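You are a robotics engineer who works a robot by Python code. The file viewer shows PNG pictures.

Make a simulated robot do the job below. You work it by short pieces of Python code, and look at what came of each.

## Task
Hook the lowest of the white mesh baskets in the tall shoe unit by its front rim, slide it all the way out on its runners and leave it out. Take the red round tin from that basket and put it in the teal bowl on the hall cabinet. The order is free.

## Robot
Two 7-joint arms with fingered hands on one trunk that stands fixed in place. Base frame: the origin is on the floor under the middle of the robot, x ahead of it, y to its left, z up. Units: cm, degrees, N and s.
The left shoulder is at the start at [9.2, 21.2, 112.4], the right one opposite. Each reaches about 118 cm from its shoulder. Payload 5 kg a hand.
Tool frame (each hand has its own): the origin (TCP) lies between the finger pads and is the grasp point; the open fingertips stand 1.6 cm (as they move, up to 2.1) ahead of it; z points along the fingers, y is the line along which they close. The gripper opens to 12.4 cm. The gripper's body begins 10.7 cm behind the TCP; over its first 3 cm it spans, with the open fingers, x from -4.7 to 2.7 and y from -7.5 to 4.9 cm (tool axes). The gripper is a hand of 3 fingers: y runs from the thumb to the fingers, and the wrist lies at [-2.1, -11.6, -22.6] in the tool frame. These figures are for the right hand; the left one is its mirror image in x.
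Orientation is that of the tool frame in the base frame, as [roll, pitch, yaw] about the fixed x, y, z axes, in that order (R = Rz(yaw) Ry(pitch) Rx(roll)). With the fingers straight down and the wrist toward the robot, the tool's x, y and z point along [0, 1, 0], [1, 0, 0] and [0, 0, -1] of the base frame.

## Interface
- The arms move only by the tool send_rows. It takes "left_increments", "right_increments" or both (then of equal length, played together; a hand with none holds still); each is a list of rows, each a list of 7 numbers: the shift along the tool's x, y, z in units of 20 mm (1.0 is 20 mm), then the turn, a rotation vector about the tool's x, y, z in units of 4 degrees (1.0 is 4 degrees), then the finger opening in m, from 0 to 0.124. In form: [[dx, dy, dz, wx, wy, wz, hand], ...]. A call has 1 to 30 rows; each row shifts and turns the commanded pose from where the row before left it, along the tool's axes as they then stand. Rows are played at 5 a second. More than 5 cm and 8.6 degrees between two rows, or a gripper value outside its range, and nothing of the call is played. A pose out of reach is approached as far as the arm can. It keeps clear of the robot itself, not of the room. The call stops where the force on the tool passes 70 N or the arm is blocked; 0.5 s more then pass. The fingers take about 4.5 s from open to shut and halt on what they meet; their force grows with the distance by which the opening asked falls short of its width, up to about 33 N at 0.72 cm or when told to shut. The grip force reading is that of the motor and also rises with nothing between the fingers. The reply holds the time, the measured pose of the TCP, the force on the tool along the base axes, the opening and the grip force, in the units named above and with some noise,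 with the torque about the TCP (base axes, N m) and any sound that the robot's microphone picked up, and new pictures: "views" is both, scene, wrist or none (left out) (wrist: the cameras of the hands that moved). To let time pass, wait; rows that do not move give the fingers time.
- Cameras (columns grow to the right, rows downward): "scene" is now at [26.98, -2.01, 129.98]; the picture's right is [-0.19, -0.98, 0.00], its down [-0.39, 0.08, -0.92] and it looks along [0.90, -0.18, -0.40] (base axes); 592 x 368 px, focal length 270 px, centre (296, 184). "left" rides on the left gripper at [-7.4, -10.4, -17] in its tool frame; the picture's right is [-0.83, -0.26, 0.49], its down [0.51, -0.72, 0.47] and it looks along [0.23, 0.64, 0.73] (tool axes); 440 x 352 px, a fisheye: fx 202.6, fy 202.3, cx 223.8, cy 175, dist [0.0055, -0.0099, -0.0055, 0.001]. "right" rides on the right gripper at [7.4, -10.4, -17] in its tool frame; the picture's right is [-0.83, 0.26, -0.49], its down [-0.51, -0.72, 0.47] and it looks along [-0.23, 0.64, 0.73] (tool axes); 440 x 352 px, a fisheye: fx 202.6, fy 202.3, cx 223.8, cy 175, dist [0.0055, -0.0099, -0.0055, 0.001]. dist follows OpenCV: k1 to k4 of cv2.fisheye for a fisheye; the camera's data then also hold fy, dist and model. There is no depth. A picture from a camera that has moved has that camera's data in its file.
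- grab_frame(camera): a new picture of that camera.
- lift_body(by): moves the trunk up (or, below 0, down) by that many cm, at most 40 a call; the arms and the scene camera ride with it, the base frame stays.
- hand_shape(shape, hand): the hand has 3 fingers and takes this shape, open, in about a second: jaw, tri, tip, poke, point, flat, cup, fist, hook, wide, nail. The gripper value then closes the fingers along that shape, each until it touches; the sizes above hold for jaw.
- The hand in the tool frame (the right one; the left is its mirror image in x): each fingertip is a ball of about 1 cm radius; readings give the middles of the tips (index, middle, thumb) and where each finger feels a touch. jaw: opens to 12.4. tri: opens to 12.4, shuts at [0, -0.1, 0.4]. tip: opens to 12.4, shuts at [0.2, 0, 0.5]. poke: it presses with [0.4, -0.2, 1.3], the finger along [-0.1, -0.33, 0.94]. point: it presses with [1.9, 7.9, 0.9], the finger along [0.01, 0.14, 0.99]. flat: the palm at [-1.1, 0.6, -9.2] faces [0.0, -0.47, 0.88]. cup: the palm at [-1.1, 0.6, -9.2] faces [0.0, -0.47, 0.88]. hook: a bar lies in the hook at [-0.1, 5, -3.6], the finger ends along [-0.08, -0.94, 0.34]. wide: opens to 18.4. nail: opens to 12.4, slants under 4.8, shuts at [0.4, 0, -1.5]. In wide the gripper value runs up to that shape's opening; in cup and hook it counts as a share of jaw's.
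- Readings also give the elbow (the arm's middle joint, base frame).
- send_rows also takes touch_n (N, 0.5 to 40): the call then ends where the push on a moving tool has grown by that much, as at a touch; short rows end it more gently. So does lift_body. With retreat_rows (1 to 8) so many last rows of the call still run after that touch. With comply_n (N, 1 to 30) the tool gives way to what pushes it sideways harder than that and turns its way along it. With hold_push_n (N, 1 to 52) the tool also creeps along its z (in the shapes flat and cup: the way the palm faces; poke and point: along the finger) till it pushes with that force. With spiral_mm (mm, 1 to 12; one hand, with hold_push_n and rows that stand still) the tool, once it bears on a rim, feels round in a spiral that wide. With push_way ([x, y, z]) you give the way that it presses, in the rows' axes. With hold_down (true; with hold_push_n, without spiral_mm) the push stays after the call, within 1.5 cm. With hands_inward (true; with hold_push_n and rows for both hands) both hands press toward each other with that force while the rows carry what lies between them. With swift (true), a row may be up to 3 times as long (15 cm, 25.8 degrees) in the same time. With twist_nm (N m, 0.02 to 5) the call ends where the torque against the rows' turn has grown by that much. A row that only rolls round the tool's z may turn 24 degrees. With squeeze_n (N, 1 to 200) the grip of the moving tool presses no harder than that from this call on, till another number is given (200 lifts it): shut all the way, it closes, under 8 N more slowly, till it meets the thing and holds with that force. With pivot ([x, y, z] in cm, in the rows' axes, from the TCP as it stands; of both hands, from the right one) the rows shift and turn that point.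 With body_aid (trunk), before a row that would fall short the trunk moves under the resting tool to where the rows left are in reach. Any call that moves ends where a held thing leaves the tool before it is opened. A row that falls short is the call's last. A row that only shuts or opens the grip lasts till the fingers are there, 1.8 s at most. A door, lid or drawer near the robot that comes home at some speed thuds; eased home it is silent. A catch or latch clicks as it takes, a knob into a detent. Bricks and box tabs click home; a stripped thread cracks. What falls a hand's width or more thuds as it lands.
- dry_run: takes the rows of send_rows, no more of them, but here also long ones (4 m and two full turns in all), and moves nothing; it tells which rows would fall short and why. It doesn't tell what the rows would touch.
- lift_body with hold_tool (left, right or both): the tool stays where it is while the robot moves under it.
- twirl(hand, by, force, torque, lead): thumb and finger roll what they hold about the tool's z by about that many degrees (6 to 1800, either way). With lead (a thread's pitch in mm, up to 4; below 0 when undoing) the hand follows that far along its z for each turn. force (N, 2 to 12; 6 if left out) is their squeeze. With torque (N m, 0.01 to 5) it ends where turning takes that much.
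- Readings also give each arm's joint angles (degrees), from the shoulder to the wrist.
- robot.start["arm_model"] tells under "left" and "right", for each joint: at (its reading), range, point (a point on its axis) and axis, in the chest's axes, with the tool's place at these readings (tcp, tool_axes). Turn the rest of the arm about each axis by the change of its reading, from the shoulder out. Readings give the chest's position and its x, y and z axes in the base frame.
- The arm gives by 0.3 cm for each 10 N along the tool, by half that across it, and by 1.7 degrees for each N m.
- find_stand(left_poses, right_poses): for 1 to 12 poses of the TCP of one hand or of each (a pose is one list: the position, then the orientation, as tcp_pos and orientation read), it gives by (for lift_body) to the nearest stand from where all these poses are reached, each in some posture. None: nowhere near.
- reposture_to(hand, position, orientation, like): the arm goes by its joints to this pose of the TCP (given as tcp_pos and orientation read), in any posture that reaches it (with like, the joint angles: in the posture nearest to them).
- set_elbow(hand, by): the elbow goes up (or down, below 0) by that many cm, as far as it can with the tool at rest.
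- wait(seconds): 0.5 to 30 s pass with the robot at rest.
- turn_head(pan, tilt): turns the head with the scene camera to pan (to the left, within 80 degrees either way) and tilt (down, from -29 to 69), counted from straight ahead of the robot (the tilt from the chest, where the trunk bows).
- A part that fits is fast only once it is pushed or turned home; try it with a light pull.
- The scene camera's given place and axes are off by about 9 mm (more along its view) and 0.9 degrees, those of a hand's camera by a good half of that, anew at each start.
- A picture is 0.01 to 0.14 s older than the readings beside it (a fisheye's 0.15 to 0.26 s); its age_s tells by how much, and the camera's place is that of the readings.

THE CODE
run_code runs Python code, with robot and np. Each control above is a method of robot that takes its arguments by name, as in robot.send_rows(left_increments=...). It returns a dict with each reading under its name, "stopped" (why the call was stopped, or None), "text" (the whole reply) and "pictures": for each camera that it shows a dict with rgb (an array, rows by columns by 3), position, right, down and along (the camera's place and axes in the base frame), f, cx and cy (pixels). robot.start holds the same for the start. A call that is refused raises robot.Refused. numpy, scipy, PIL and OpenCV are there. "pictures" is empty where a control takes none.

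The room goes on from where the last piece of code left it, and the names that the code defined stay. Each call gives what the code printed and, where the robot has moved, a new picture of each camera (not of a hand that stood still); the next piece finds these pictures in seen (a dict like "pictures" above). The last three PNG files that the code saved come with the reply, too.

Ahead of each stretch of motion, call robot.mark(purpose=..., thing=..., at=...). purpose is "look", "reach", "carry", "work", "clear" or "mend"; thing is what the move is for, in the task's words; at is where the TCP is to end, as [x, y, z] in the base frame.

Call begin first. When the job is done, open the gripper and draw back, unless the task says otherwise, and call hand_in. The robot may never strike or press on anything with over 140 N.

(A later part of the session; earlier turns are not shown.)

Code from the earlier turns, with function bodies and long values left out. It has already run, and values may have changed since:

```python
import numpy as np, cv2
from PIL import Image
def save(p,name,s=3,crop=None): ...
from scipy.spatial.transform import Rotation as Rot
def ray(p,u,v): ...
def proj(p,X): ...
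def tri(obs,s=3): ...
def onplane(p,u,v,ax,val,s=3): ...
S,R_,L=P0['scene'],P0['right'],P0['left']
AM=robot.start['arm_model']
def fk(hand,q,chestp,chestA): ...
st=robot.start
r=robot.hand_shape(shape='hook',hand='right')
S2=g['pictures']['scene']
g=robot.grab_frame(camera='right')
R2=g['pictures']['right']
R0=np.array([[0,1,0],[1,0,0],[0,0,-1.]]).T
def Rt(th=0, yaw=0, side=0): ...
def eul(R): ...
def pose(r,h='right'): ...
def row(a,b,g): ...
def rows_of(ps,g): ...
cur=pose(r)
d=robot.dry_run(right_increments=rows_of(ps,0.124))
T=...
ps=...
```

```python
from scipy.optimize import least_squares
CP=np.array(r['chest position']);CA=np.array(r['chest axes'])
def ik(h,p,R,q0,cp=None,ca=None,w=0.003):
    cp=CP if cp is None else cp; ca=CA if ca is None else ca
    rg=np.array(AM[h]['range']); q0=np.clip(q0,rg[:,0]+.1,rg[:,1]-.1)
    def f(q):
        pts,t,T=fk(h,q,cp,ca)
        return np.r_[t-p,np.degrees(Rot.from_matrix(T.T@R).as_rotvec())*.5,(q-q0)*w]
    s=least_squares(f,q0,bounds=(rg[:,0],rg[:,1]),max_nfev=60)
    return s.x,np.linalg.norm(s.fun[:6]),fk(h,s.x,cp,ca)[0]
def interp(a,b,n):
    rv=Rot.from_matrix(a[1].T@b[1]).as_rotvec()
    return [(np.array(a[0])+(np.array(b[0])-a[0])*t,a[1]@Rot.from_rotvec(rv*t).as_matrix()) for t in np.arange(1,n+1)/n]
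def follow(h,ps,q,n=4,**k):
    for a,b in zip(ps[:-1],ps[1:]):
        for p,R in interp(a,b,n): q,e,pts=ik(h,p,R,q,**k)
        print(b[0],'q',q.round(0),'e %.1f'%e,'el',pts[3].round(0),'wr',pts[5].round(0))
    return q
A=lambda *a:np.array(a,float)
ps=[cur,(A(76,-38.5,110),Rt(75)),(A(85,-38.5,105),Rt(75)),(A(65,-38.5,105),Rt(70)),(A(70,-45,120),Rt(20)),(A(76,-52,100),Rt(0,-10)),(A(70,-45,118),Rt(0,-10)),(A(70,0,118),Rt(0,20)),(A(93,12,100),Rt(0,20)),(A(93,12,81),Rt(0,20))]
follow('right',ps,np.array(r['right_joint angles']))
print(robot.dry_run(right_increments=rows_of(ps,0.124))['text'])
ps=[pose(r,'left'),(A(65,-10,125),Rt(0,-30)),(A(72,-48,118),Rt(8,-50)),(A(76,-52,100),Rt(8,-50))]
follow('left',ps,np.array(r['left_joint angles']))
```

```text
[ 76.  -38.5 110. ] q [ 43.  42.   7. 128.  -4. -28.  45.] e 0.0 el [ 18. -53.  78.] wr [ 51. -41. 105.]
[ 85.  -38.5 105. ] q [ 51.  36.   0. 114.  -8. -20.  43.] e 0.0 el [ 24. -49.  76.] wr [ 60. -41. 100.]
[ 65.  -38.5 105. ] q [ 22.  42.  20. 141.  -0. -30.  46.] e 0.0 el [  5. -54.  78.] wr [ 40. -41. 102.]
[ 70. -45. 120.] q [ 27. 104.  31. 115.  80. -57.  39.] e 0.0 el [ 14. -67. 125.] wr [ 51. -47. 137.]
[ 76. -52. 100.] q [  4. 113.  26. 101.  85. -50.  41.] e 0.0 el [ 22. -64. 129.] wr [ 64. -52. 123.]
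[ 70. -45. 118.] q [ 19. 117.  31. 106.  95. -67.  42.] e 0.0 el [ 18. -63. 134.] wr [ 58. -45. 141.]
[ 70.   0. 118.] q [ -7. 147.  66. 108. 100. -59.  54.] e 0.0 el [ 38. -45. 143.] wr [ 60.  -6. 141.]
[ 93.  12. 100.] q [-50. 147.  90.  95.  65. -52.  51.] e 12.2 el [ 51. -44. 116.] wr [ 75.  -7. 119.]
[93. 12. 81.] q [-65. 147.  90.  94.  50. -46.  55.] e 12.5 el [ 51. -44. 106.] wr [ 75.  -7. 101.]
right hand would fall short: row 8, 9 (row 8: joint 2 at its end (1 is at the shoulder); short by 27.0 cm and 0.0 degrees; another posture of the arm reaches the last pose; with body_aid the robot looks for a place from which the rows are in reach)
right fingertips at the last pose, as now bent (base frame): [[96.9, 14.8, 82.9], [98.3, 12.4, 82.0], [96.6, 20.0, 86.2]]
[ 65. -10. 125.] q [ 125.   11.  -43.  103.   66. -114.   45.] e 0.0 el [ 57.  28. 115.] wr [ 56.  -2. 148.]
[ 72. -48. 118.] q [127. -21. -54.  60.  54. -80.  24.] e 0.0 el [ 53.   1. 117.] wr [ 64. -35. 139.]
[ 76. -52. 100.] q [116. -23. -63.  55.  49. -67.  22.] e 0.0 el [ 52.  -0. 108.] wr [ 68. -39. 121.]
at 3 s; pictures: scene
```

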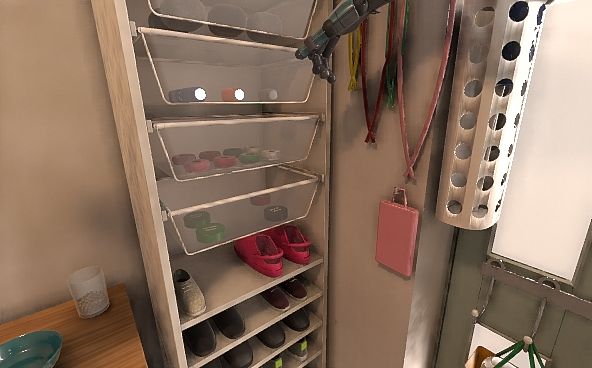

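```python
rng=np.random.default_rng(0)
def allsol(h,p,R,n=25,**k):
    rg=np.array(AM[h]['range']);out=[]
    for i in range(n):
        q,e,pts=ik(h,p,R,rng.uniform(rg[:,0],rg[:,1])*.8,w=1e-4,**k)
        if e<.2: out.append((q,pts))
    out.sort(key=lambda a:a[1][3][2])
    last=None
    for q,pts in out:
        if last is None or np.linalg.norm(pts[3]-last)>4: print('  q',q.round(0),'el',pts[3].round(0),'p4',pts[4].round(0),'wr',pts[5].round(0)); last=pts[3]
print('R bowl');allsol('right',A(93,12,81),Rt(0,20))
print('R tin');allsol('right',A(76,-52,100),Rt(0,-10))
print('L tin');allsol('left',A(76,-52,100),Rt(0,-50))
print('L tin 80');allsol('left',A(76,-52,100),Rt(0,-80))
print('L tin side');allsol('left',A(76,-52,100),Rt(0,-15,-20))
print('L bowl');allsol('left',A(93,12,81),Rt(0,0))
```

```text
R bowl
  q [ 81. -21.  -5.  71.  -8. -83.  -6.] el [44. -4. 85.] p4 [57.  0. 89.] wr [ 83.   6. 104.]
  q [ 88.  -2. -35.  71.  19. -81.  16.] el [ 49. -18.  87.] p4 [ 62. -10.  90.] wr [ 83.   6. 104.]
  q [ 92.   3. -43.  71.  26. -79.  22.] el [ 51. -21.  89.] p4 [ 63. -13.  92.] wr [ 83.   6. 104.]
  q [ 99.   9. -58.  71.  37. -73.  31.] el [ 53. -25.  94.] p4 [ 64. -16.  96.] wr [ 83.   6. 104.]
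  q [ 104.   11.  -67.   71. -136.   69. -144.] el [ 54. -27.  97.] p4 [ 65. -18.  98.] wr [ 83.   6. 104.]
  q [ 113.   14.  -83.   71. -126.   62. -137.] el [ 56. -29. 104.] p4 [ 66. -19. 103.] wr [ 83.   6. 104.]
  q [ 119.   14.  -93.   71. -120.   57. -133.] el [ 56. -29. 108.] p4 [ 67. -19. 106.] wr [ 83.   6. 104.]
  q [ 137.    8. -125.   71.   82.  -37.   56.] el [ 56. -25. 121.] p4 [ 67. -16. 116.] wr [ 83.   6. 104.]
R tin
  q [  77.   49.   -2.  101.   44. -102.   17.] el [ 33. -57.  92.] p4 [ 44. -57. 101.] wr [ 64. -52. 123.]
  q [ 101.   -7.   50.  101.  -33. -109.  -50.] el [ 54. -18.  96.] p4 [ 60. -29. 104.] wr [ 64. -52. 123.]
  q [106. -10.  56. 101. 140. 105. 124.] el [ 55. -15.  99.] p4 [ 60. -27. 106.] wr [ 64. -52. 123.]
  q [ 89.  69. -32. 101.  62. -84.  31.] el [ 26. -65. 104.] p4 [ 39. -63. 110.] wr [ 64. -52. 123.]
  q [123.  77. -76. 101.  71. -72.  36.] el [ 24. -67. 113.] p4 [ 38. -64. 116.] wr [ 64. -52. 123.]
  q [126. -18.  79. 101. -58. -89. -70.] el [ 56.  -9. 114.] p4 [ 61. -23. 117.] wr [ 64. -52. 123.]
  q [133.  77. -89. 101.  73. -69.  37.] el [ 23. -67. 115.] p4 [ 37. -64. 117.] wr [ 64. -52. 123.]
  q [137. -19.  93. 101. 113.  78. 104.] el [ 54.  -9. 123.] p4 [ 60. -22. 123.] wr [ 64. -52. 123.]
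  q [  7. 116.  21. 101.  87. -47.  41.] el [ 22. -64. 130.] p4 [ 37. -62. 129.] wr [ 64. -52. 123.]
  q [  13.  133.    1.  101.  -77.   29. -141.] el [ 24. -56. 141.] p4 [ 38. -57. 137.] wr [ 64. -52. 123.]
  q [ 12. 144.  -8. 101. 123. -18.  27.] el [ 27. -50. 147.] p4 [ 40. -52. 140.] wr [ 64. -52. 123.]
L tin
L tin 80
L tin side
  q [115. -23. -63.  56.  42. -75.  63.] el [ 52.  -0. 107.] p4 [ 59. -13. 110.] wr [ 67. -40. 120.]
  q [121. -20. -73.  56.  53. -69.  68.] el [ 53.   1. 111.] p4 [ 60. -11. 114.] wr [ 67. -40. 120.]
  q [128. -19. -83.  56.  64. -63.  72.] el [ 53.   2. 116.] p4 [ 60. -11. 117.] wr [ 67. -40. 120.]
  q [ 137.  -19.  -98.   56. -101.   54. -104.] el [ 52.   2. 122.] p4 [ 59. -11. 122.] wr [ 67. -40. 120.]
  q [ 145.  -21. -110.   56.   93.  -46.   76.] el [ 50.   1. 127.] p4 [ 58. -12. 126.] wr [ 67. -40. 120.]
L bowl
  q [ 81.  12. -24.  84.  15. -88.  22.] el [46. 30. 83.] p4 [59. 25. 88.] wr [ 81.  14. 104.]
  q [ 80. -23.  20.  84. 155.  85. 164.] el [43.  4. 84.] p4 [57.  6. 88.] wr [ 81.  14. 104.]
  q [ 84.  18. -33.  84.  22. -86.  29.] el [46. 34. 85.] p4 [59. 29. 89.] wr [ 81.  14. 104.]
  q [  89.   24.  -44.   84. -150.   82. -144.] el [47. 38. 89.] p4 [60. 32. 92.] wr [ 81.  14. 104.]
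  q [ 94.  28. -53.  84.  36. -79.  42.] el [48. 41. 92.] p4 [60. 34. 95.] wr [ 81.  14. 104.]
  q [ 112.   34.  -82.   84. -130.   67. -125.] el [ 50.  45. 104.] p4 [ 62.  37. 104.] wr [ 81.  14. 104.]
  q [ -58.  146.   83.   84. -123.   60. -119.] el [ 51.  45. 110.] p4 [ 62.  37. 108.] wr [ 81.  14. 104.]
  q [ 128.   33. -107.   84. -119.   55. -115.] el [ 51.  44. 114.] p4 [ 63.  36. 111.] wr [ 81.  14. 104.]
  q [ 147.   22. -140.   84.   75.  -35.   76.] el [ 52.  37. 127.] p4 [ 63.  31. 121.] wr [ 81.  14. 104.]
at 3 s; pictures: none, as the robot has not moved
```

```python
print('back', onplane(S2,795,530,1,-58.5), onplane(S2,787,335,1,-61.5))
for y,yaw in ((-42,0),(-45,0),(-48,0),(-44,5)):
    ps=[cur]+[(np.array([x,y,z]),Rt(t,yaw)) for x,z,t in[(76,110,75),(85,104.5,75),(75,104.5,75),(63,104.5,75),(60,104.5,75),(57,104.5,75),(54,104.5,75),(51,104.5,75)]]
    print(y,yaw,robot.dry_run(right_increments=rows_of(ps,0.124))['text'][:150])
for x in (76,79,82):
  for yaw,sd,th in((-15,-20,0),(-25,-20,0),(-30,-25,3),(-40,-15,5)):
    ps=[pose(r,'left'),(A(65,-10,125),Rt(0,-20)),(A(72,-46,120),Rt(th,yaw,sd)),(A(x,-52,100),Rt(th,yaw,sd))]
    print(x,yaw,sd,th,robot.dry_run(left_increments=rows_of(ps,0.124),right_increments=rows_of([cur,(A(60,-48,105),Rt(75)),(A(50,-48,90),Rt(75)),(A(50,-48,90),Rt(75))],.124))['text'][:200].replace('\n',' | '))
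```

```text
back [110.54 -58.5  105.72] [115.86 -61.5  129.49]
-42 0 right hand would fall short: row 6, 7, 8 (row 6: joint 4 at its end (1 is at the shoulder); short by 0.6 cm and 0.0 degrees; the last pose is in reach
-45 0 right hand would fall short: row 7, 8 (row 7: joint 4 at its end (1 is at the shoulder); short by 0.5 cm and 0.0 degrees; the last pose is in reach wi
-48 0 every row is in reach
right fingertips at the last pose, as now bent (base frame): [[50.4, -46.7, 109.4], [51.4, -49.4, 109.7], [47.6, -41.7, 111.7]]
-44 5 right hand would fall short: row 8 (row 8: joint 4 at its end (1 is at the shoulder); short by 1.6 cm and 0.0 degrees; the last pose is in reach with 
76 -15 -20 0 every row is in reach | left fingertips at the last pose, as now bent (base frame): [[82.6, -54.8, 100.0], [83.2, -52.6, 99.0], [69.0, -50.2, 99.9]] | right fingertips at the last pose, as now bent (base 
76 -25 -20 0 every row is in reach | left fingertips at the last pose, as now bent (base frame): [[82.0, -55.9, 100.0], [83.0, -53.8, 99.0], [69.4, -49.0, 99.9]] | right fingertips at the last pose, as now bent (base 
76 -30 -25 3 every row is in reach | left fingertips at the last pose, as now bent (base frame): [[81.6, -56.4, 100.4], [82.8, -54.5, 99.3], [69.7, -48.5, 99.5]] | right fingertips at the last pose, as now bent (base 
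76 -40 -15 5 every row is in reach | left fingertips at the last pose, as now bent (base frame): [[80.8, -57.3, 100.5], [82.4, -55.5, 99.8], [70.5, -47.5, 99.2]] | right fingertips at the last pose, as now bent (base 
79 -15 -20 0 every row is in reach | left fingertips at the last pose, as now bent (base frame): [[85.6, -54.8, 100.0], [86.2, -52.6, 99.0], [72.0, -50.2, 99.9]] | right fingertips at the last pose, as now bent (base 
79 -25 -20 0 every row is in reach | left fingertips at the last pose, as now bent (base frame): [[85.0, -55.9, 100.0], [86.0, -53.8, 99.0], [72.4, -49.0, 99.9]] | right fingertips at the last pose, as now bent (base 
79 -30 -25 3 every row is in reach | left fingertips at the last pose, as now bent (base frame): [[84.6, -56.4, 100.5], [85.8, -54.5, 99.3], [72.7, -48.5, 99.5]] | right fingertips at the last pose, as now bent (base 
79 -40 -15 5 every row is in reach | left fingertips at the last pose, as now bent (base frame): [[83.8, -57.3, 100.5], [85.4, -55.5, 99.8], [73.5, -47.5, 99.2]] | right fingertips at the last pose, as now bent (base 
82 -15 -20 0 every row is in reach | left fingertips at the last pose, as now bent (base frame): [[88.6, -54.8, 100.0], [89.2, -52.6, 99.0], [75.0, -50.2, 99.9]] | right fingertips at the last pose, as now bent (base 
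82 -25 -20 0 every row is in reach | left fingertips at the last pose, as now bent (base frame): [[88.0, -55.9, 100.0], [89.0, -53.8, 99.0], [75.4, -49.0, 99.9]] | right fingertips at the last pose, as now bent (base 
82 -30 -25 3 every row is in reach | left fingertips at the last pose, as now bent (base frame): [[87.6, -56.4, 100.4], [88.8, -54.5, 99.3], [75.7, -48.5, 99.5]] | right fingertips at the last pose, as now bent (base 
82 -40 -15 5 every row is in reach | left fingertips at the last pose, as now bent (base frame): [[86.8, -57.3, 100.5], [88.4, -55.5, 99.8], [76.5, -47.5, 99.2]] | right fingertips at the last pose, as now bent (base
at 3 s; pictures: scene
```

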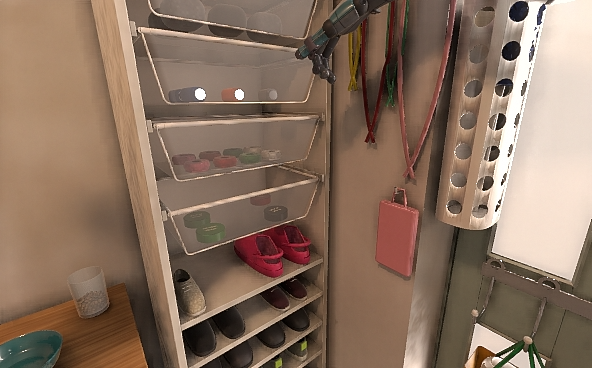

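```python
robot.mark(purpose='look',thing='room for the right elbow',at=r['right_tcp_pos'])
r=robot.turn_head(pan=-76,tilt=32)
S3=r['pictures']['scene'];print({k:v for k,v in S3.items() if k!='rgb'})
save(S3,'s.png',3)
```

```text
{'position': array([ 19.18,  -9.74, 128.46]), 'right': array([-0.97, -0.24,  0.  ]), 'down': array([-0.13,  0.51, -0.85]), 'along': array([ 0.2 , -0.82, -0.53]), 'f': 269.7, 'cx': 296.0, 'cy': 184.0, 'age_s': 0.086}
at 4 s; pictures: scene, s.png
```

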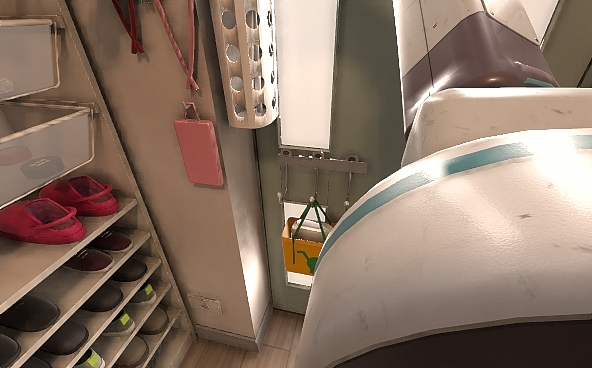

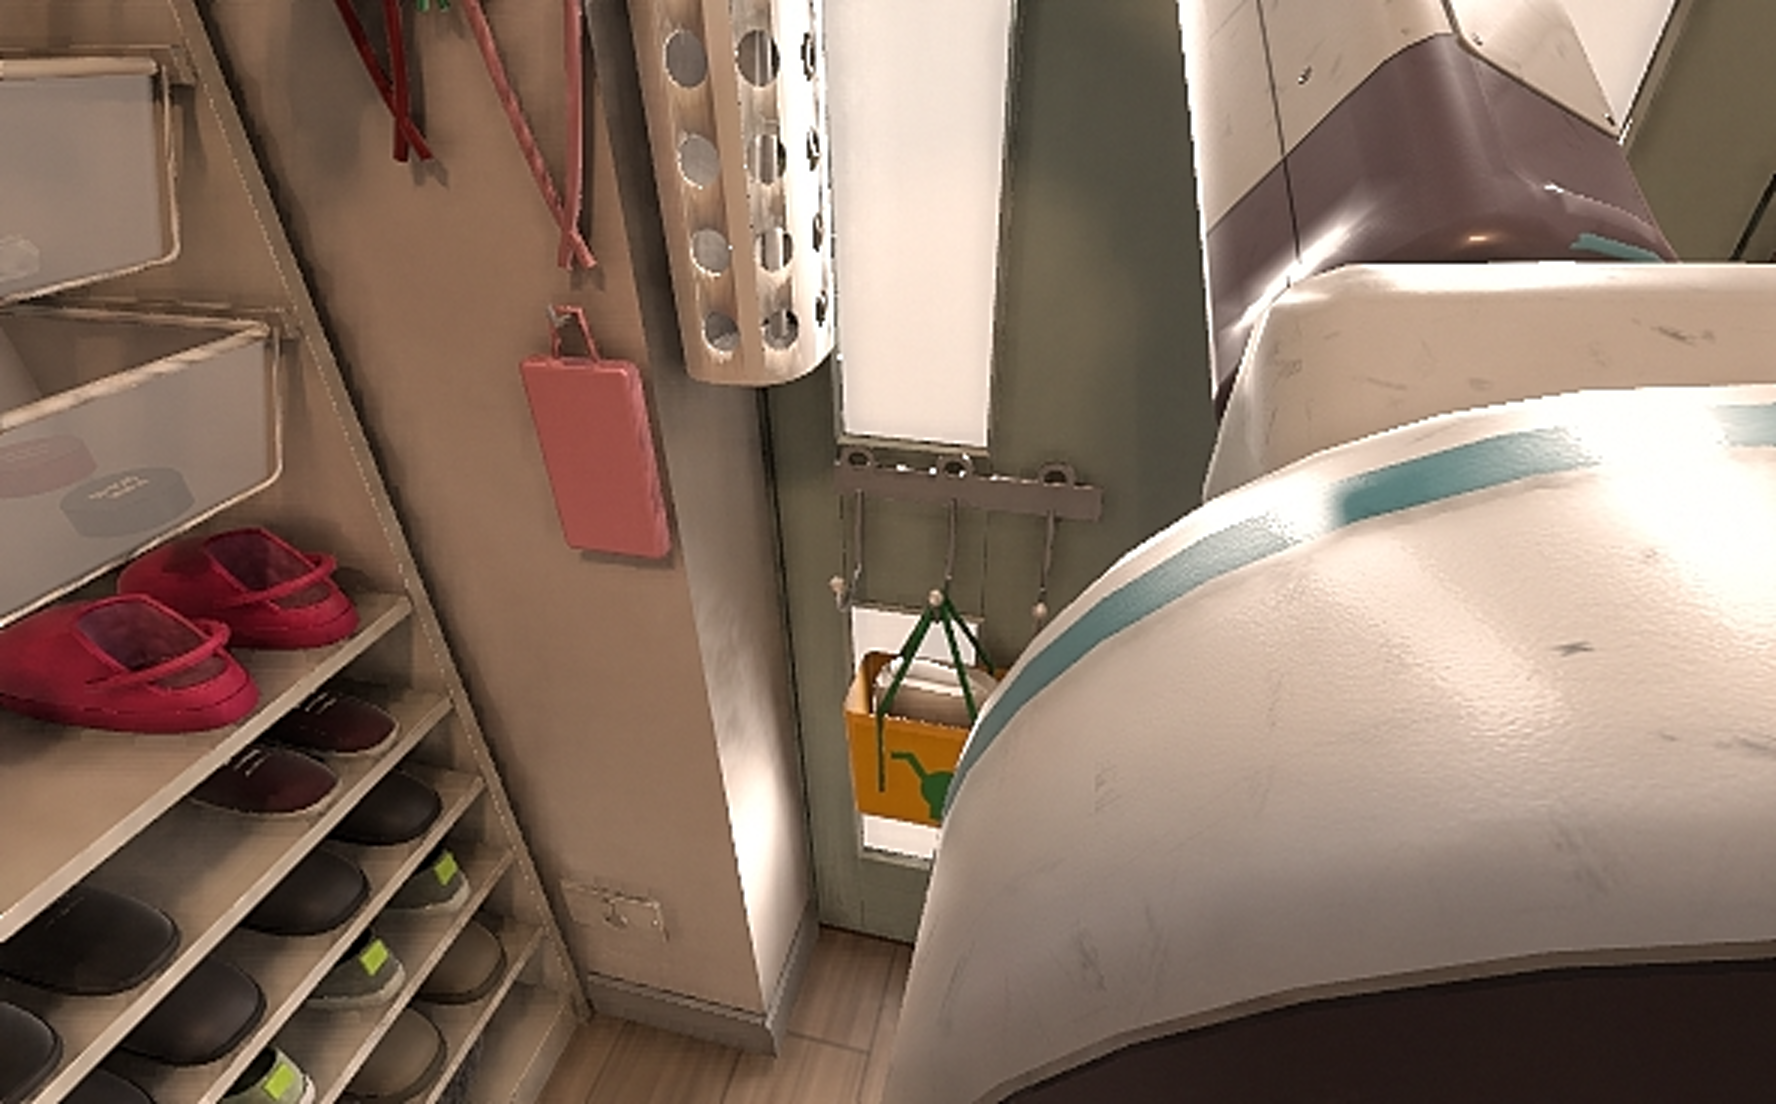

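```python
print('door',onplane(S3,820,925,2,0),onplane(S3,775,1055,2,0))
robot.mark(purpose='look',thing='lowest white mesh basket',at=r['right_tcp_pos'])
r=robot.turn_head(pan=-38,tilt=24)
from scipy.interpolate import CubicSpline, PchipInterpolator
from scipy.spatial.transform import RotationSpline
def path(ps,step=3.0,rstep=6.0,ease=True,n=None):
    d=[max(np.linalg.norm(b[0]-a[0])/step,np.degrees(Rot.from_matrix(a[1].T@b[1]).magnitude())/rstep,1e-3) for a,b in zip(ps[:-1],ps[1:])]
    s=np.r_[0,np.cumsum(d)]
    n=n or int(np.ceil(s[-1]))+1
    t=np.arange(n+1)/n
    if ease: t=.5*t+.5*(3*t**2-2*t**3)
    Pp=PchipInterpolator(s,[p[0] for p in ps])(t*s[-1])
    rv=[Rot.from_matrix(ps[0][1].T@p[1]).as_rotvec() for p in ps]
    Rr=Rot.from_rotvec(PchipInterpolator(s,rv)(t*s[-1])).as_matrix()
    return [(p,ps[0][1]@R) for p,R in zip(Pp,Rr)]
def show(r,h):
    print('stopped:',r['stopped']); print('\n'.join(l for l in r['text'].split('\n') if not l.startswith('left_' if h=='right' else 'right_' if h=='left' else '#')))
cur=pose(r)
ps=path([cur,(A(69,-47,118),Rt(52)),(A(78.5,-47,107.8),Rt(80))])
rw=rows_of(ps,.124);d=robot.dry_run(right_increments=rw);print(len(rw),d['text'])
if 'every row' in d['text'] and onplane(S3,820,925,2,0)[1]<-80:
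    robot.mark(purpose='reach',thing='front rim of the lowest white mesh basket',at=[78.5,-47,107.8])
    r=robot.send_rows(right_increments=rw);show(r,'right')
    S4=robot.grab_frame(camera='scene')['pictures']['scene'];R4=robot.grab_frame(camera='right')['pictures']['right']
    save(S4,'s.png',3);save(R4,'r.png',3)
```

```text
door [ 50.95 -88.78   0.  ] [ 50.91 -66.91   0.  ]
15 every row is in reach
right fingertips at the last pose, as now bent (base frame): [[77.2, -45.7, 112.4], [78.1, -48.4, 112.6], [74.5, -40.7, 114.6]]
stopped: None
time: 9.2
right_tcp_pos: [78.52, -46.95, 107.82]
right_orientation: [100.0, -0.1, 90.0]
right_force: [0.0, -0.4, 0.1]
right_ft_torque: [0.03, 0.0, 0.05]
right_width: 3.95
right_gripper_force: 0.0
right_shape: hook
right_fingertips: [[1.16, 4.25, -2.06], [-1.47, 4.57, -1.18], [6.11, 5.92, -5.15]]
right_joint angles: [42.1, 36.4, 15.2, 116.9, 16.4, -12.0, 23.1]
right_elbow: [17.82, -50.29, 75.29]
right joints allow a turn about the tool's z of: [320.0, -250.0]
trunk travel left (down, up): [-31.5, 24.9]
chest position: [7.5, -0.01, 113.57]
chest axes: [[0.8263, 0.0, -0.5632], [-0.0001, 1.0, -0.0001], [0.5632, 0.0001, 0.8263]]
head pan, tilt: [-38.0, 24.0]
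at 9 s; pictures: scene, right, s.png, r.png
```

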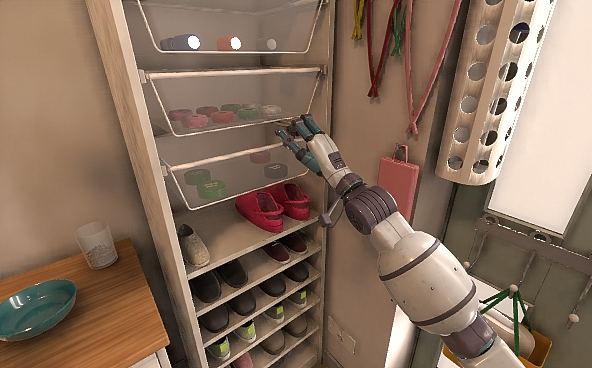

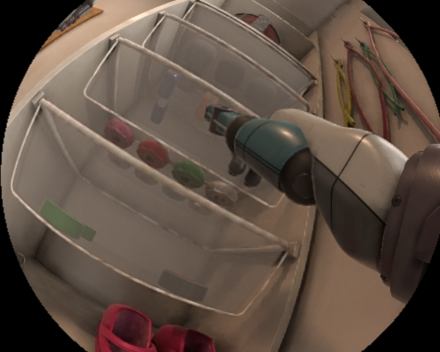

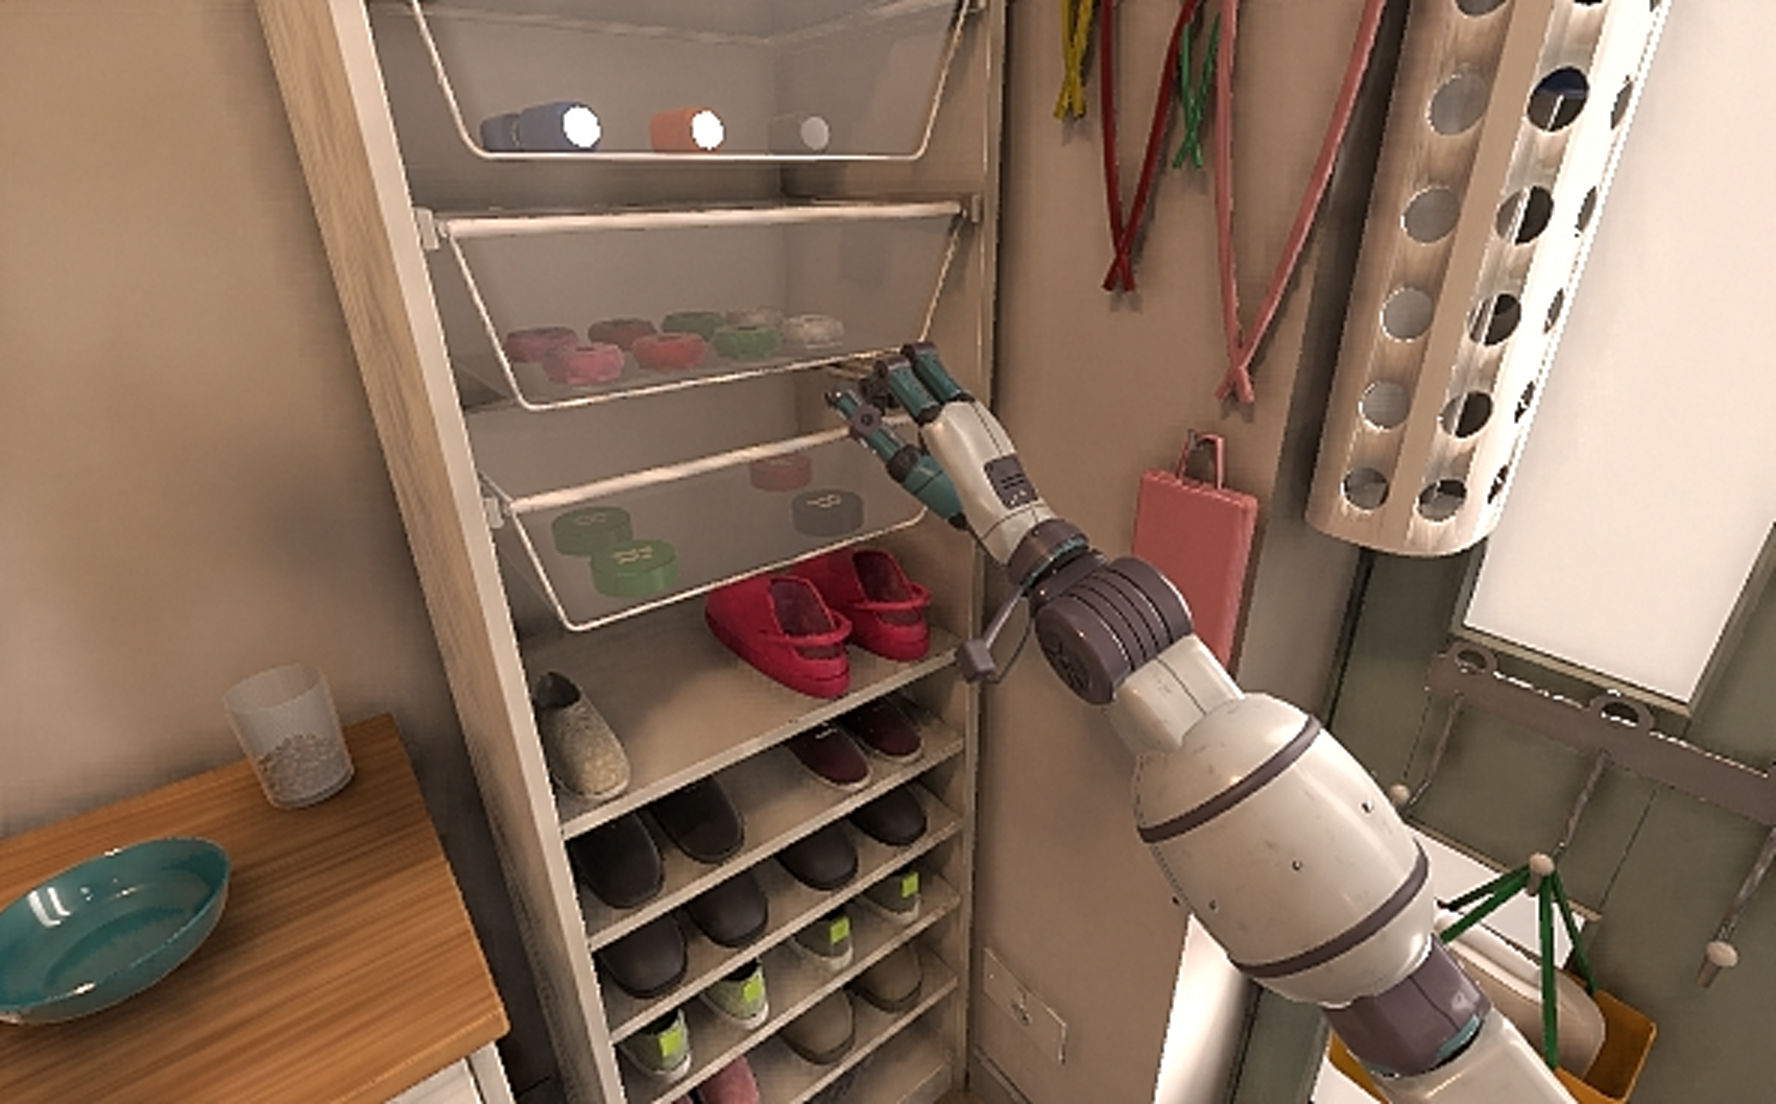

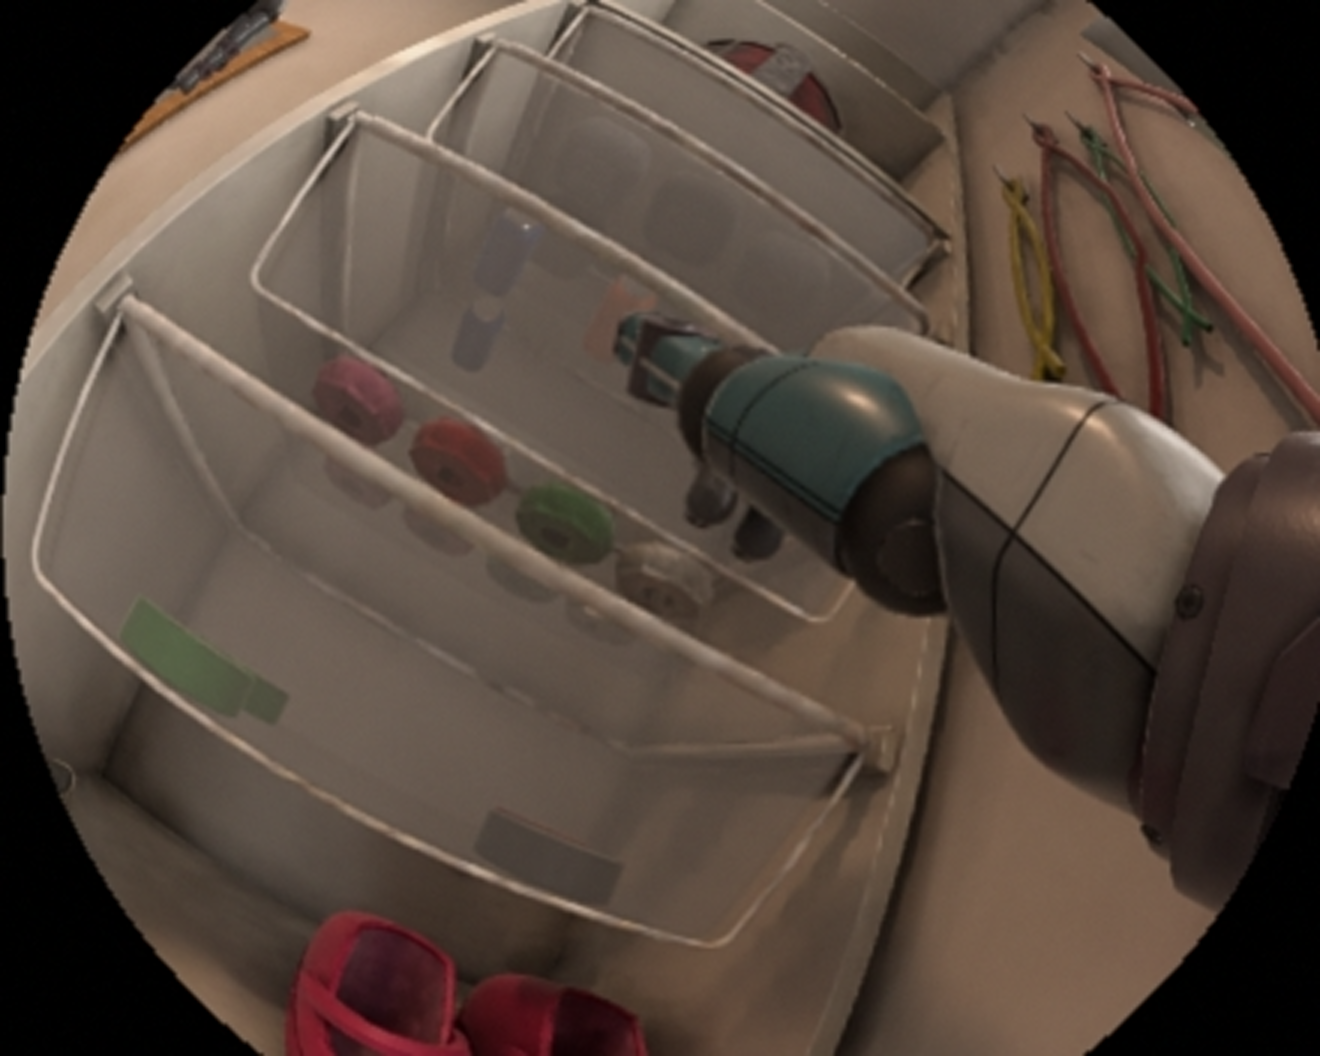

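```python
OBS=dict(
 rimL=[('s',S,950,487),('r',R_,297,368),('s',S2,508,643),('s',S4,510,509),('r',R4,126,303)],
 rimR=[('s',S,1434,447),('r',R_,695,606),('s',S2,955,538),('r',R4,866,745)],
 rim2L=[('s',S,953,230),('r',R_,317,198),('s',S2,467,379),('s',S4,448,230),('r',R4,355,119)],
 b2L=[('s',S,980,397),('r',R_,345,318),('s',S2,533,543),('s',S4,527,409),('r',R4,252,283)],
 b2R=[('s',S,1405,371),('r',R_,714,542),('s',S2,915,479),('r',R4,822,624)],
 b1L=[('s',S,975,608),('r',R_,330,445),('s',S2,567,765),('s',S4,571,630),('r',R4,35,572)],
 b1R=[('s',S,1355,568),('r',R_,622,614),('s',S2,920,650),('r',R4,720,948)],
 bowl=[('s',S,602,750),('r',R_,187,358),('l',L,860,724)],
 cabFR=[('s',S,860,935),('r',R_,195,563),('l',L,1103,805),('s',S4,505,1015)],
 cabBR=[('s',S,803,645),('l',L,930,513),('s',S4,390,713),('s',S2,373,850)],
 redb=[('s',S2,1110,398),('r',R2,808,738),('s',S4,1120,260),('s',S3,402,125)],
 orange=[('s',S,373,895),('r',R_,79,372),('l',L,772,873)],
)
pc,Rc=pose(r);ft=np.array(r['right_fingertips'])@Rc.T+pc;print(ft)
KN=[('r',R4,709,503,ft[0]),('r',R4,757,539,ft[1])]
def corr(p,c):
    B=np.array([p['right'],p['down'],p['along']]).T
    B2=B@Rot.from_rotvec(np.radians(c[3:])).as_matrix()
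    q=dict(p);q['position']=p['position']+B@c[:3];q['right'],q['down'],q['along']=B2.T;return q
def BA(OBS,KN,cons):
    names=list(OBS);X0=np.array([tri([o[1:] for o in OBS[n]])[0] for n in names])
    def un(x): return dict(s=x[:6],r=x[6:12],l=x[12:18]),dict(zip(names,x[18:].reshape(-1,3)))
    def f(x):
        C,X=un(x);res=[C['s']/.6,C['r']/.35,C['l']/.35]
        for n in names:
            for k,p,u,v in OBS[n]: res.append((proj(corr(p,C[k]),X[n])*3-[u,v])/2.5)
        for k,p,u,v,Y in KN: res.append((proj(corr(p,C[k]),Y)*3-[u,v])/4)
        res.append(cons(X));return np.concatenate(res)
    s=least_squares(f,np.r_[np.zeros(18),X0.ravel()],loss='soft_l1');print('rms',np.sqrt(np.mean(s.fun**2)));return un(s.x)
cons=lambda X:np.array([X['rimL'][2]-X['rimR'][2],X['b2L'][2]-X['b2R'][2],X['b1L'][2]-X['b1R'][2],X['cabFR'][2]-X['cabBR'][2],*(X['rimL']-X['rim2L'])[:2],*(X['b1L']-X['b2L'])[:2],*(X['b1R']-X['b2R'])[:2]])/.15
C,X=BA(OBS,KN,cons);print(C)
for k,v in X.items():print(k,v)
print(onplane(corr(R4,C['r']),243,530,2,X['rimL'][2]),onplane(corr(R4,C['r']),625,750,2,X['rimL'][2]))
def over(p,pts,name,s=8,crop=None):
    im=p['rgb'];x0,y0=(crop[0],crop[1]) if crop else (0,0)
    if crop: im=im[crop[1]:crop[3],crop[0]:crop[2]]
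    im=np.ascontiguousarray(cv2.resize(im,None,fx=s,fy=s,interpolation=cv2.INTER_CUBIC))
    for Y in pts:
        u=(proj(p,Y)-[x0,y0])*s;cv2.circle(im,(int(u[0]),int(u[1])),3,(0,255,255),-1)
    Image.fromarray(im).save(name)
over(corr(S4,C['s']),list(ft)+[pc+Rc@A(-1.5,8.2,-3.5)],'s.png',10,(250,100,350,180))
```

```text
[[ 77.23 -45.8  112.37]
 [ 78.15 -48.43 112.52]
 [ 74.48 -40.85 114.56]]
rms 0.5664005147726575
{'s': array([ 0.5 ,  0.58, -0.05, -0.35, -0.47,  0.85]), 'r': array([ 0.36,  0.62, -0.37, -0.05, -0.25,  0.23]), 'l': array([-0.12, -0.04, -0.07,  0.05, -0.12, -0.11])}
rimL [ 82.81 -17.84 109.1 ]
rimR [ 83.11 -60.44 109.02]
rim2L [ 82.81 -17.86 127.27]
b2L [ 85.59 -20.98 115.21]
b2R [ 85.53 -57.55 115.23]
b1L [ 85.65 -21.05  96.88]
b1R [ 85.55 -57.54  96.94]
bowl [93.47 12.91 81.74]
cabFR [71.39 -8.16 77.33]
cabBR [116.29  -7.98  77.38]
redb [ 68.03 -64.38 123.52]
orange [81.76 29.58 79.07]
[112.43 -19.19 109.1 ] [114.04 -59.34 109.1 ]
at 9 s; pictures: s.png
```

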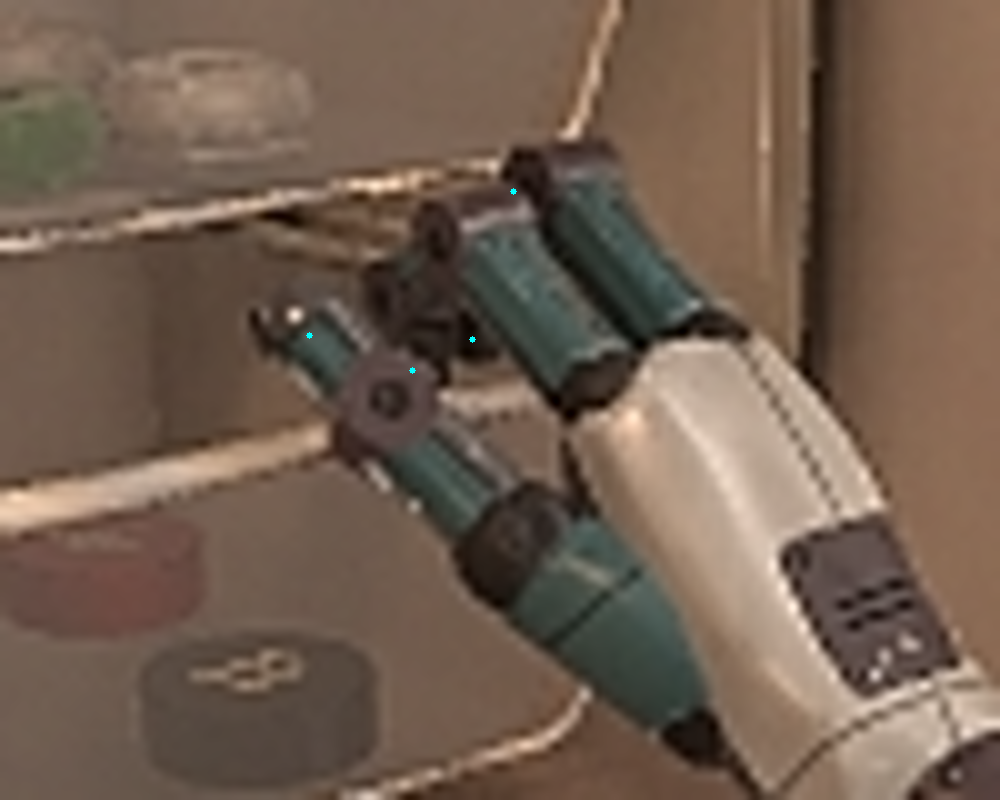

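```python
C2,X2=BA(OBS,[],cons);print(C2)
for k,v in X2.items():print(k,v)
over(corr(S4,C2['s']),list(ft)+[pc+Rc@A(-1.5,8.2,-3.5)],'s.png',10,(250,100,350,180))
over(corr(R4,C2['r']),list(ft),'r.png',10,(190,90,290,220))
f0=np.array(st['right_fingertips'])@pose(st)[1].T+pose(st)[0]
over(corr(R_,C2['r']),list(f0),'r0.png',7,(170,120,290,300))
```

```text
rms 0.5348922613564088
{'s': array([ 0.26,  0.5 , -0.15, -0.34, -0.62,  0.76]), 'r': array([ 0.02,  0.13, -0.33, -0.16, -0.35,  0.16]), 'l': array([-0.25,  0.01, -0.08, -0.02, -0.28, -0.04])}
rimL [ 82.76 -17.41 109.28]
rimR [ 83.08 -59.83 109.23]
rim2L [ 82.79 -17.44 127.38]
b2L [ 85.54 -20.54 115.37]
b2R [ 85.5  -56.96 115.4 ]
b1L [ 85.58 -20.6   97.11]
b1R [ 85.52 -56.97  97.18]
bowl [93.42 13.31 81.85]
cabFR [71.39 -7.8  77.53]
cabBR [116.17  -7.51  77.58]
redb [ 68.13 -63.77 123.68]
orange [81.73 29.99 79.12]
at 9 s; pictures: s.png, r.png, r0.png
```

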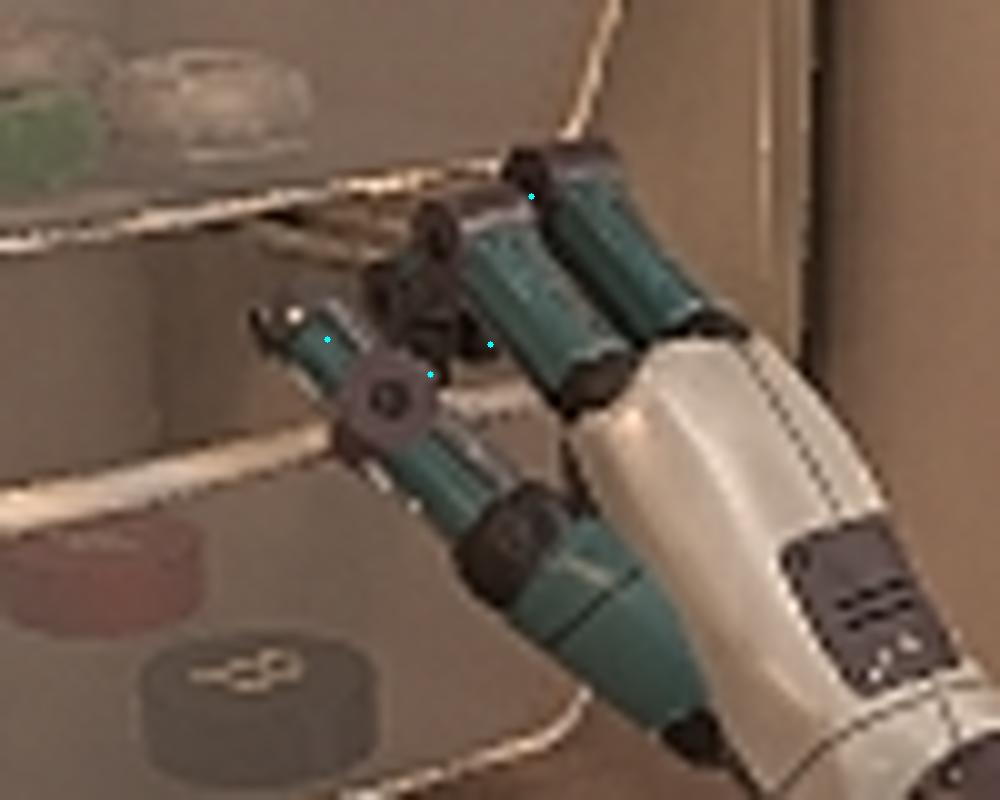

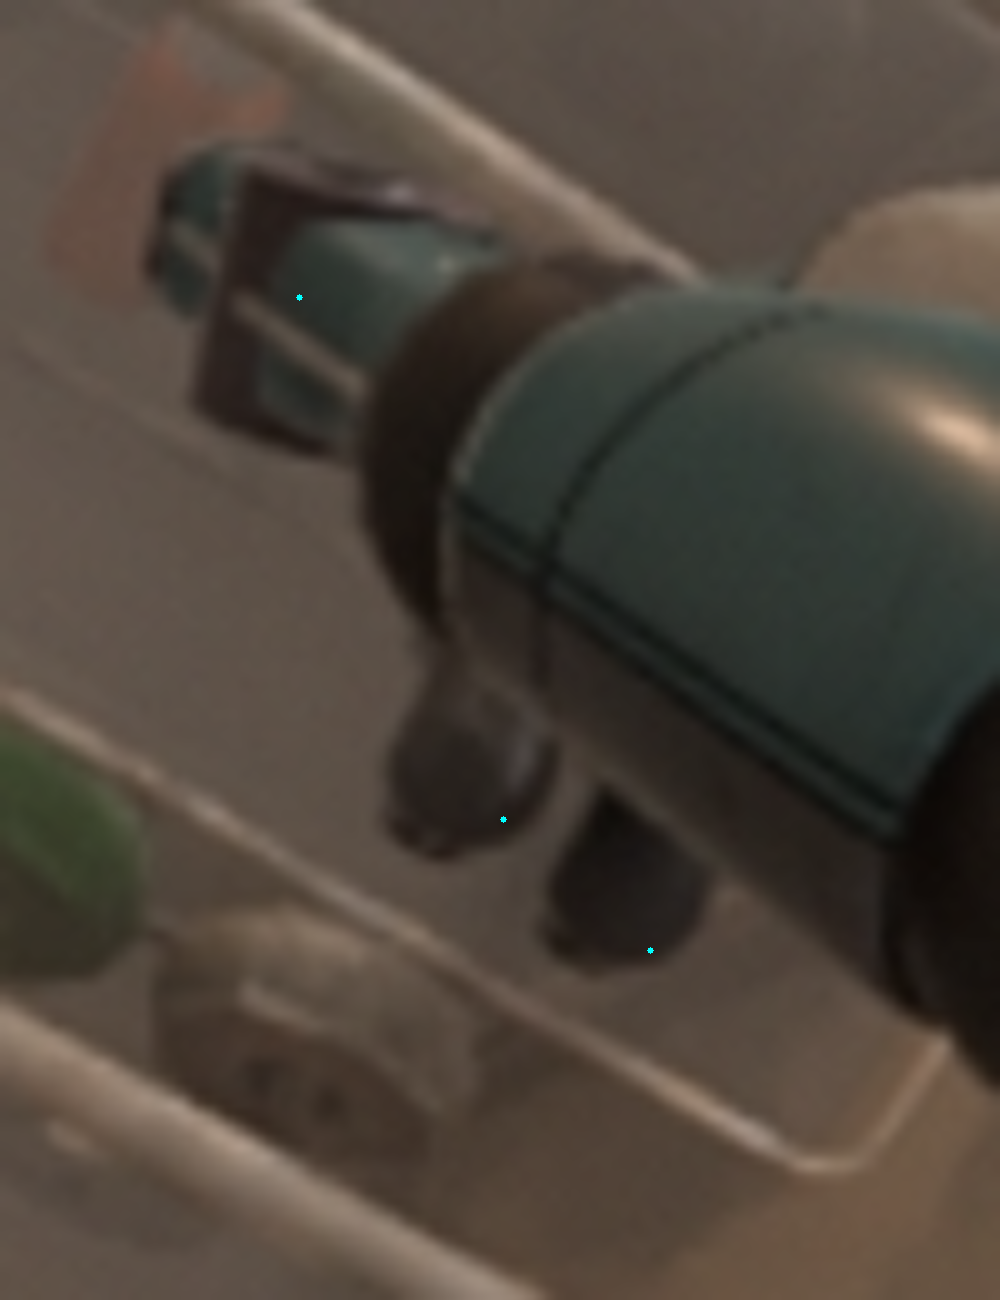

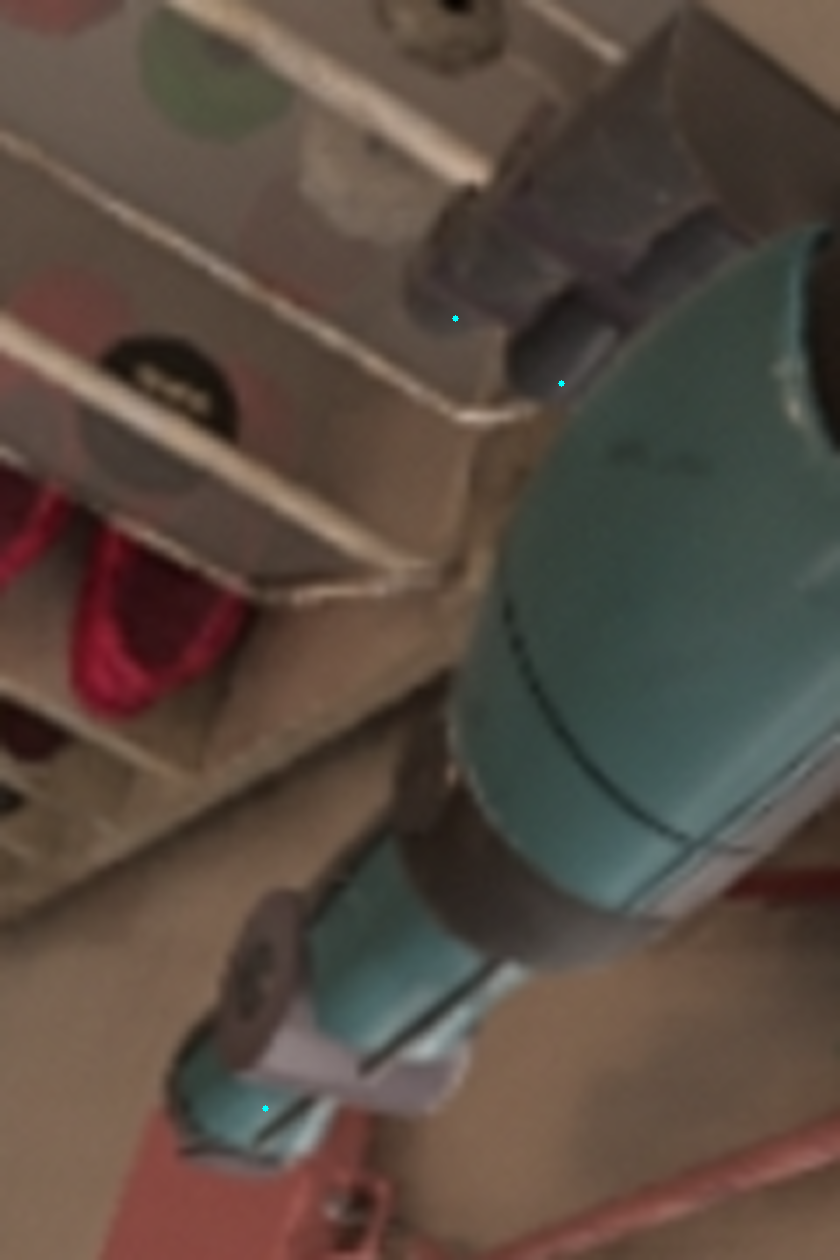

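```python
IDX=A(1.16,4.25,-2.06)
def byidx(x,z,th,y=-47):
    R=Rt(th);o=R@IDX;return (A(x-o[0],y,z-o[2]),R)
cur=pose(r)
ps=[cur]+[byidx(*a) for a in [(78.4,112.1,80),(80,111.7,80),(81.6,111.5,80),(83.2,111.4,80),(83.9,111.15,80),(84.45,110.7,80),(84.8,110.1,79),(84.95,109.4,78),(84.85,108.7,76.5),(84.55,108.0,75)]]
robot.mark(purpose='reach',thing='front rim of the lowest white mesh basket',at=list(ps[-1][0]))
r=robot.send_rows(right_increments=rows_of(ps,.124),touch_n=5);show(r,'right')
S5=robot.grab_frame(camera='scene')['pictures']['scene'];R5=robot.grab_frame(camera='right')['pictures']['right']
over(S5,[],'s.png',10,(240,100,350,190));save(R5,'r.png',3)
```

```text
stopped: None
time: 14.4
right_tcp_pos: [85.37, -46.82, 103.39]
right_orientation: [104.9, -0.1, 90.1]
right_force: [0.8, 0.0, 1.2]
right_ft_torque: [0.11, 0.01, 0.03]
right_width: 3.95
right_gripper_force: 0.1
right_shape: hook
right_fingertips: [[1.16, 4.25, -2.06], [-1.47, 4.57, -1.18], [6.08, 5.86, -5.17]]
right_touch: [-, -, [5.98, 4.91, -4.6]]
right_joint angles: [48.6, 36.8, 7.8, 107.3, 15.9, -11.5, 21.9]
right_elbow: [21.94, -50.22, 76.4]
right joints allow a turn about the tool's z of: [310.0, -260.0]
trunk travel left (down, up): [-31.5, 24.9]
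chest position: [7.45, -0.01, 113.57]
chest axes: [[0.8266, -0.0001, -0.5628], [0.0, 1.0, -0.0001], [0.5628, 0.0001, 0.8266]]
head pan, tilt: [-38.0, 24.0]
at 14 s; pictures: scene, right, s.png, r.png
```

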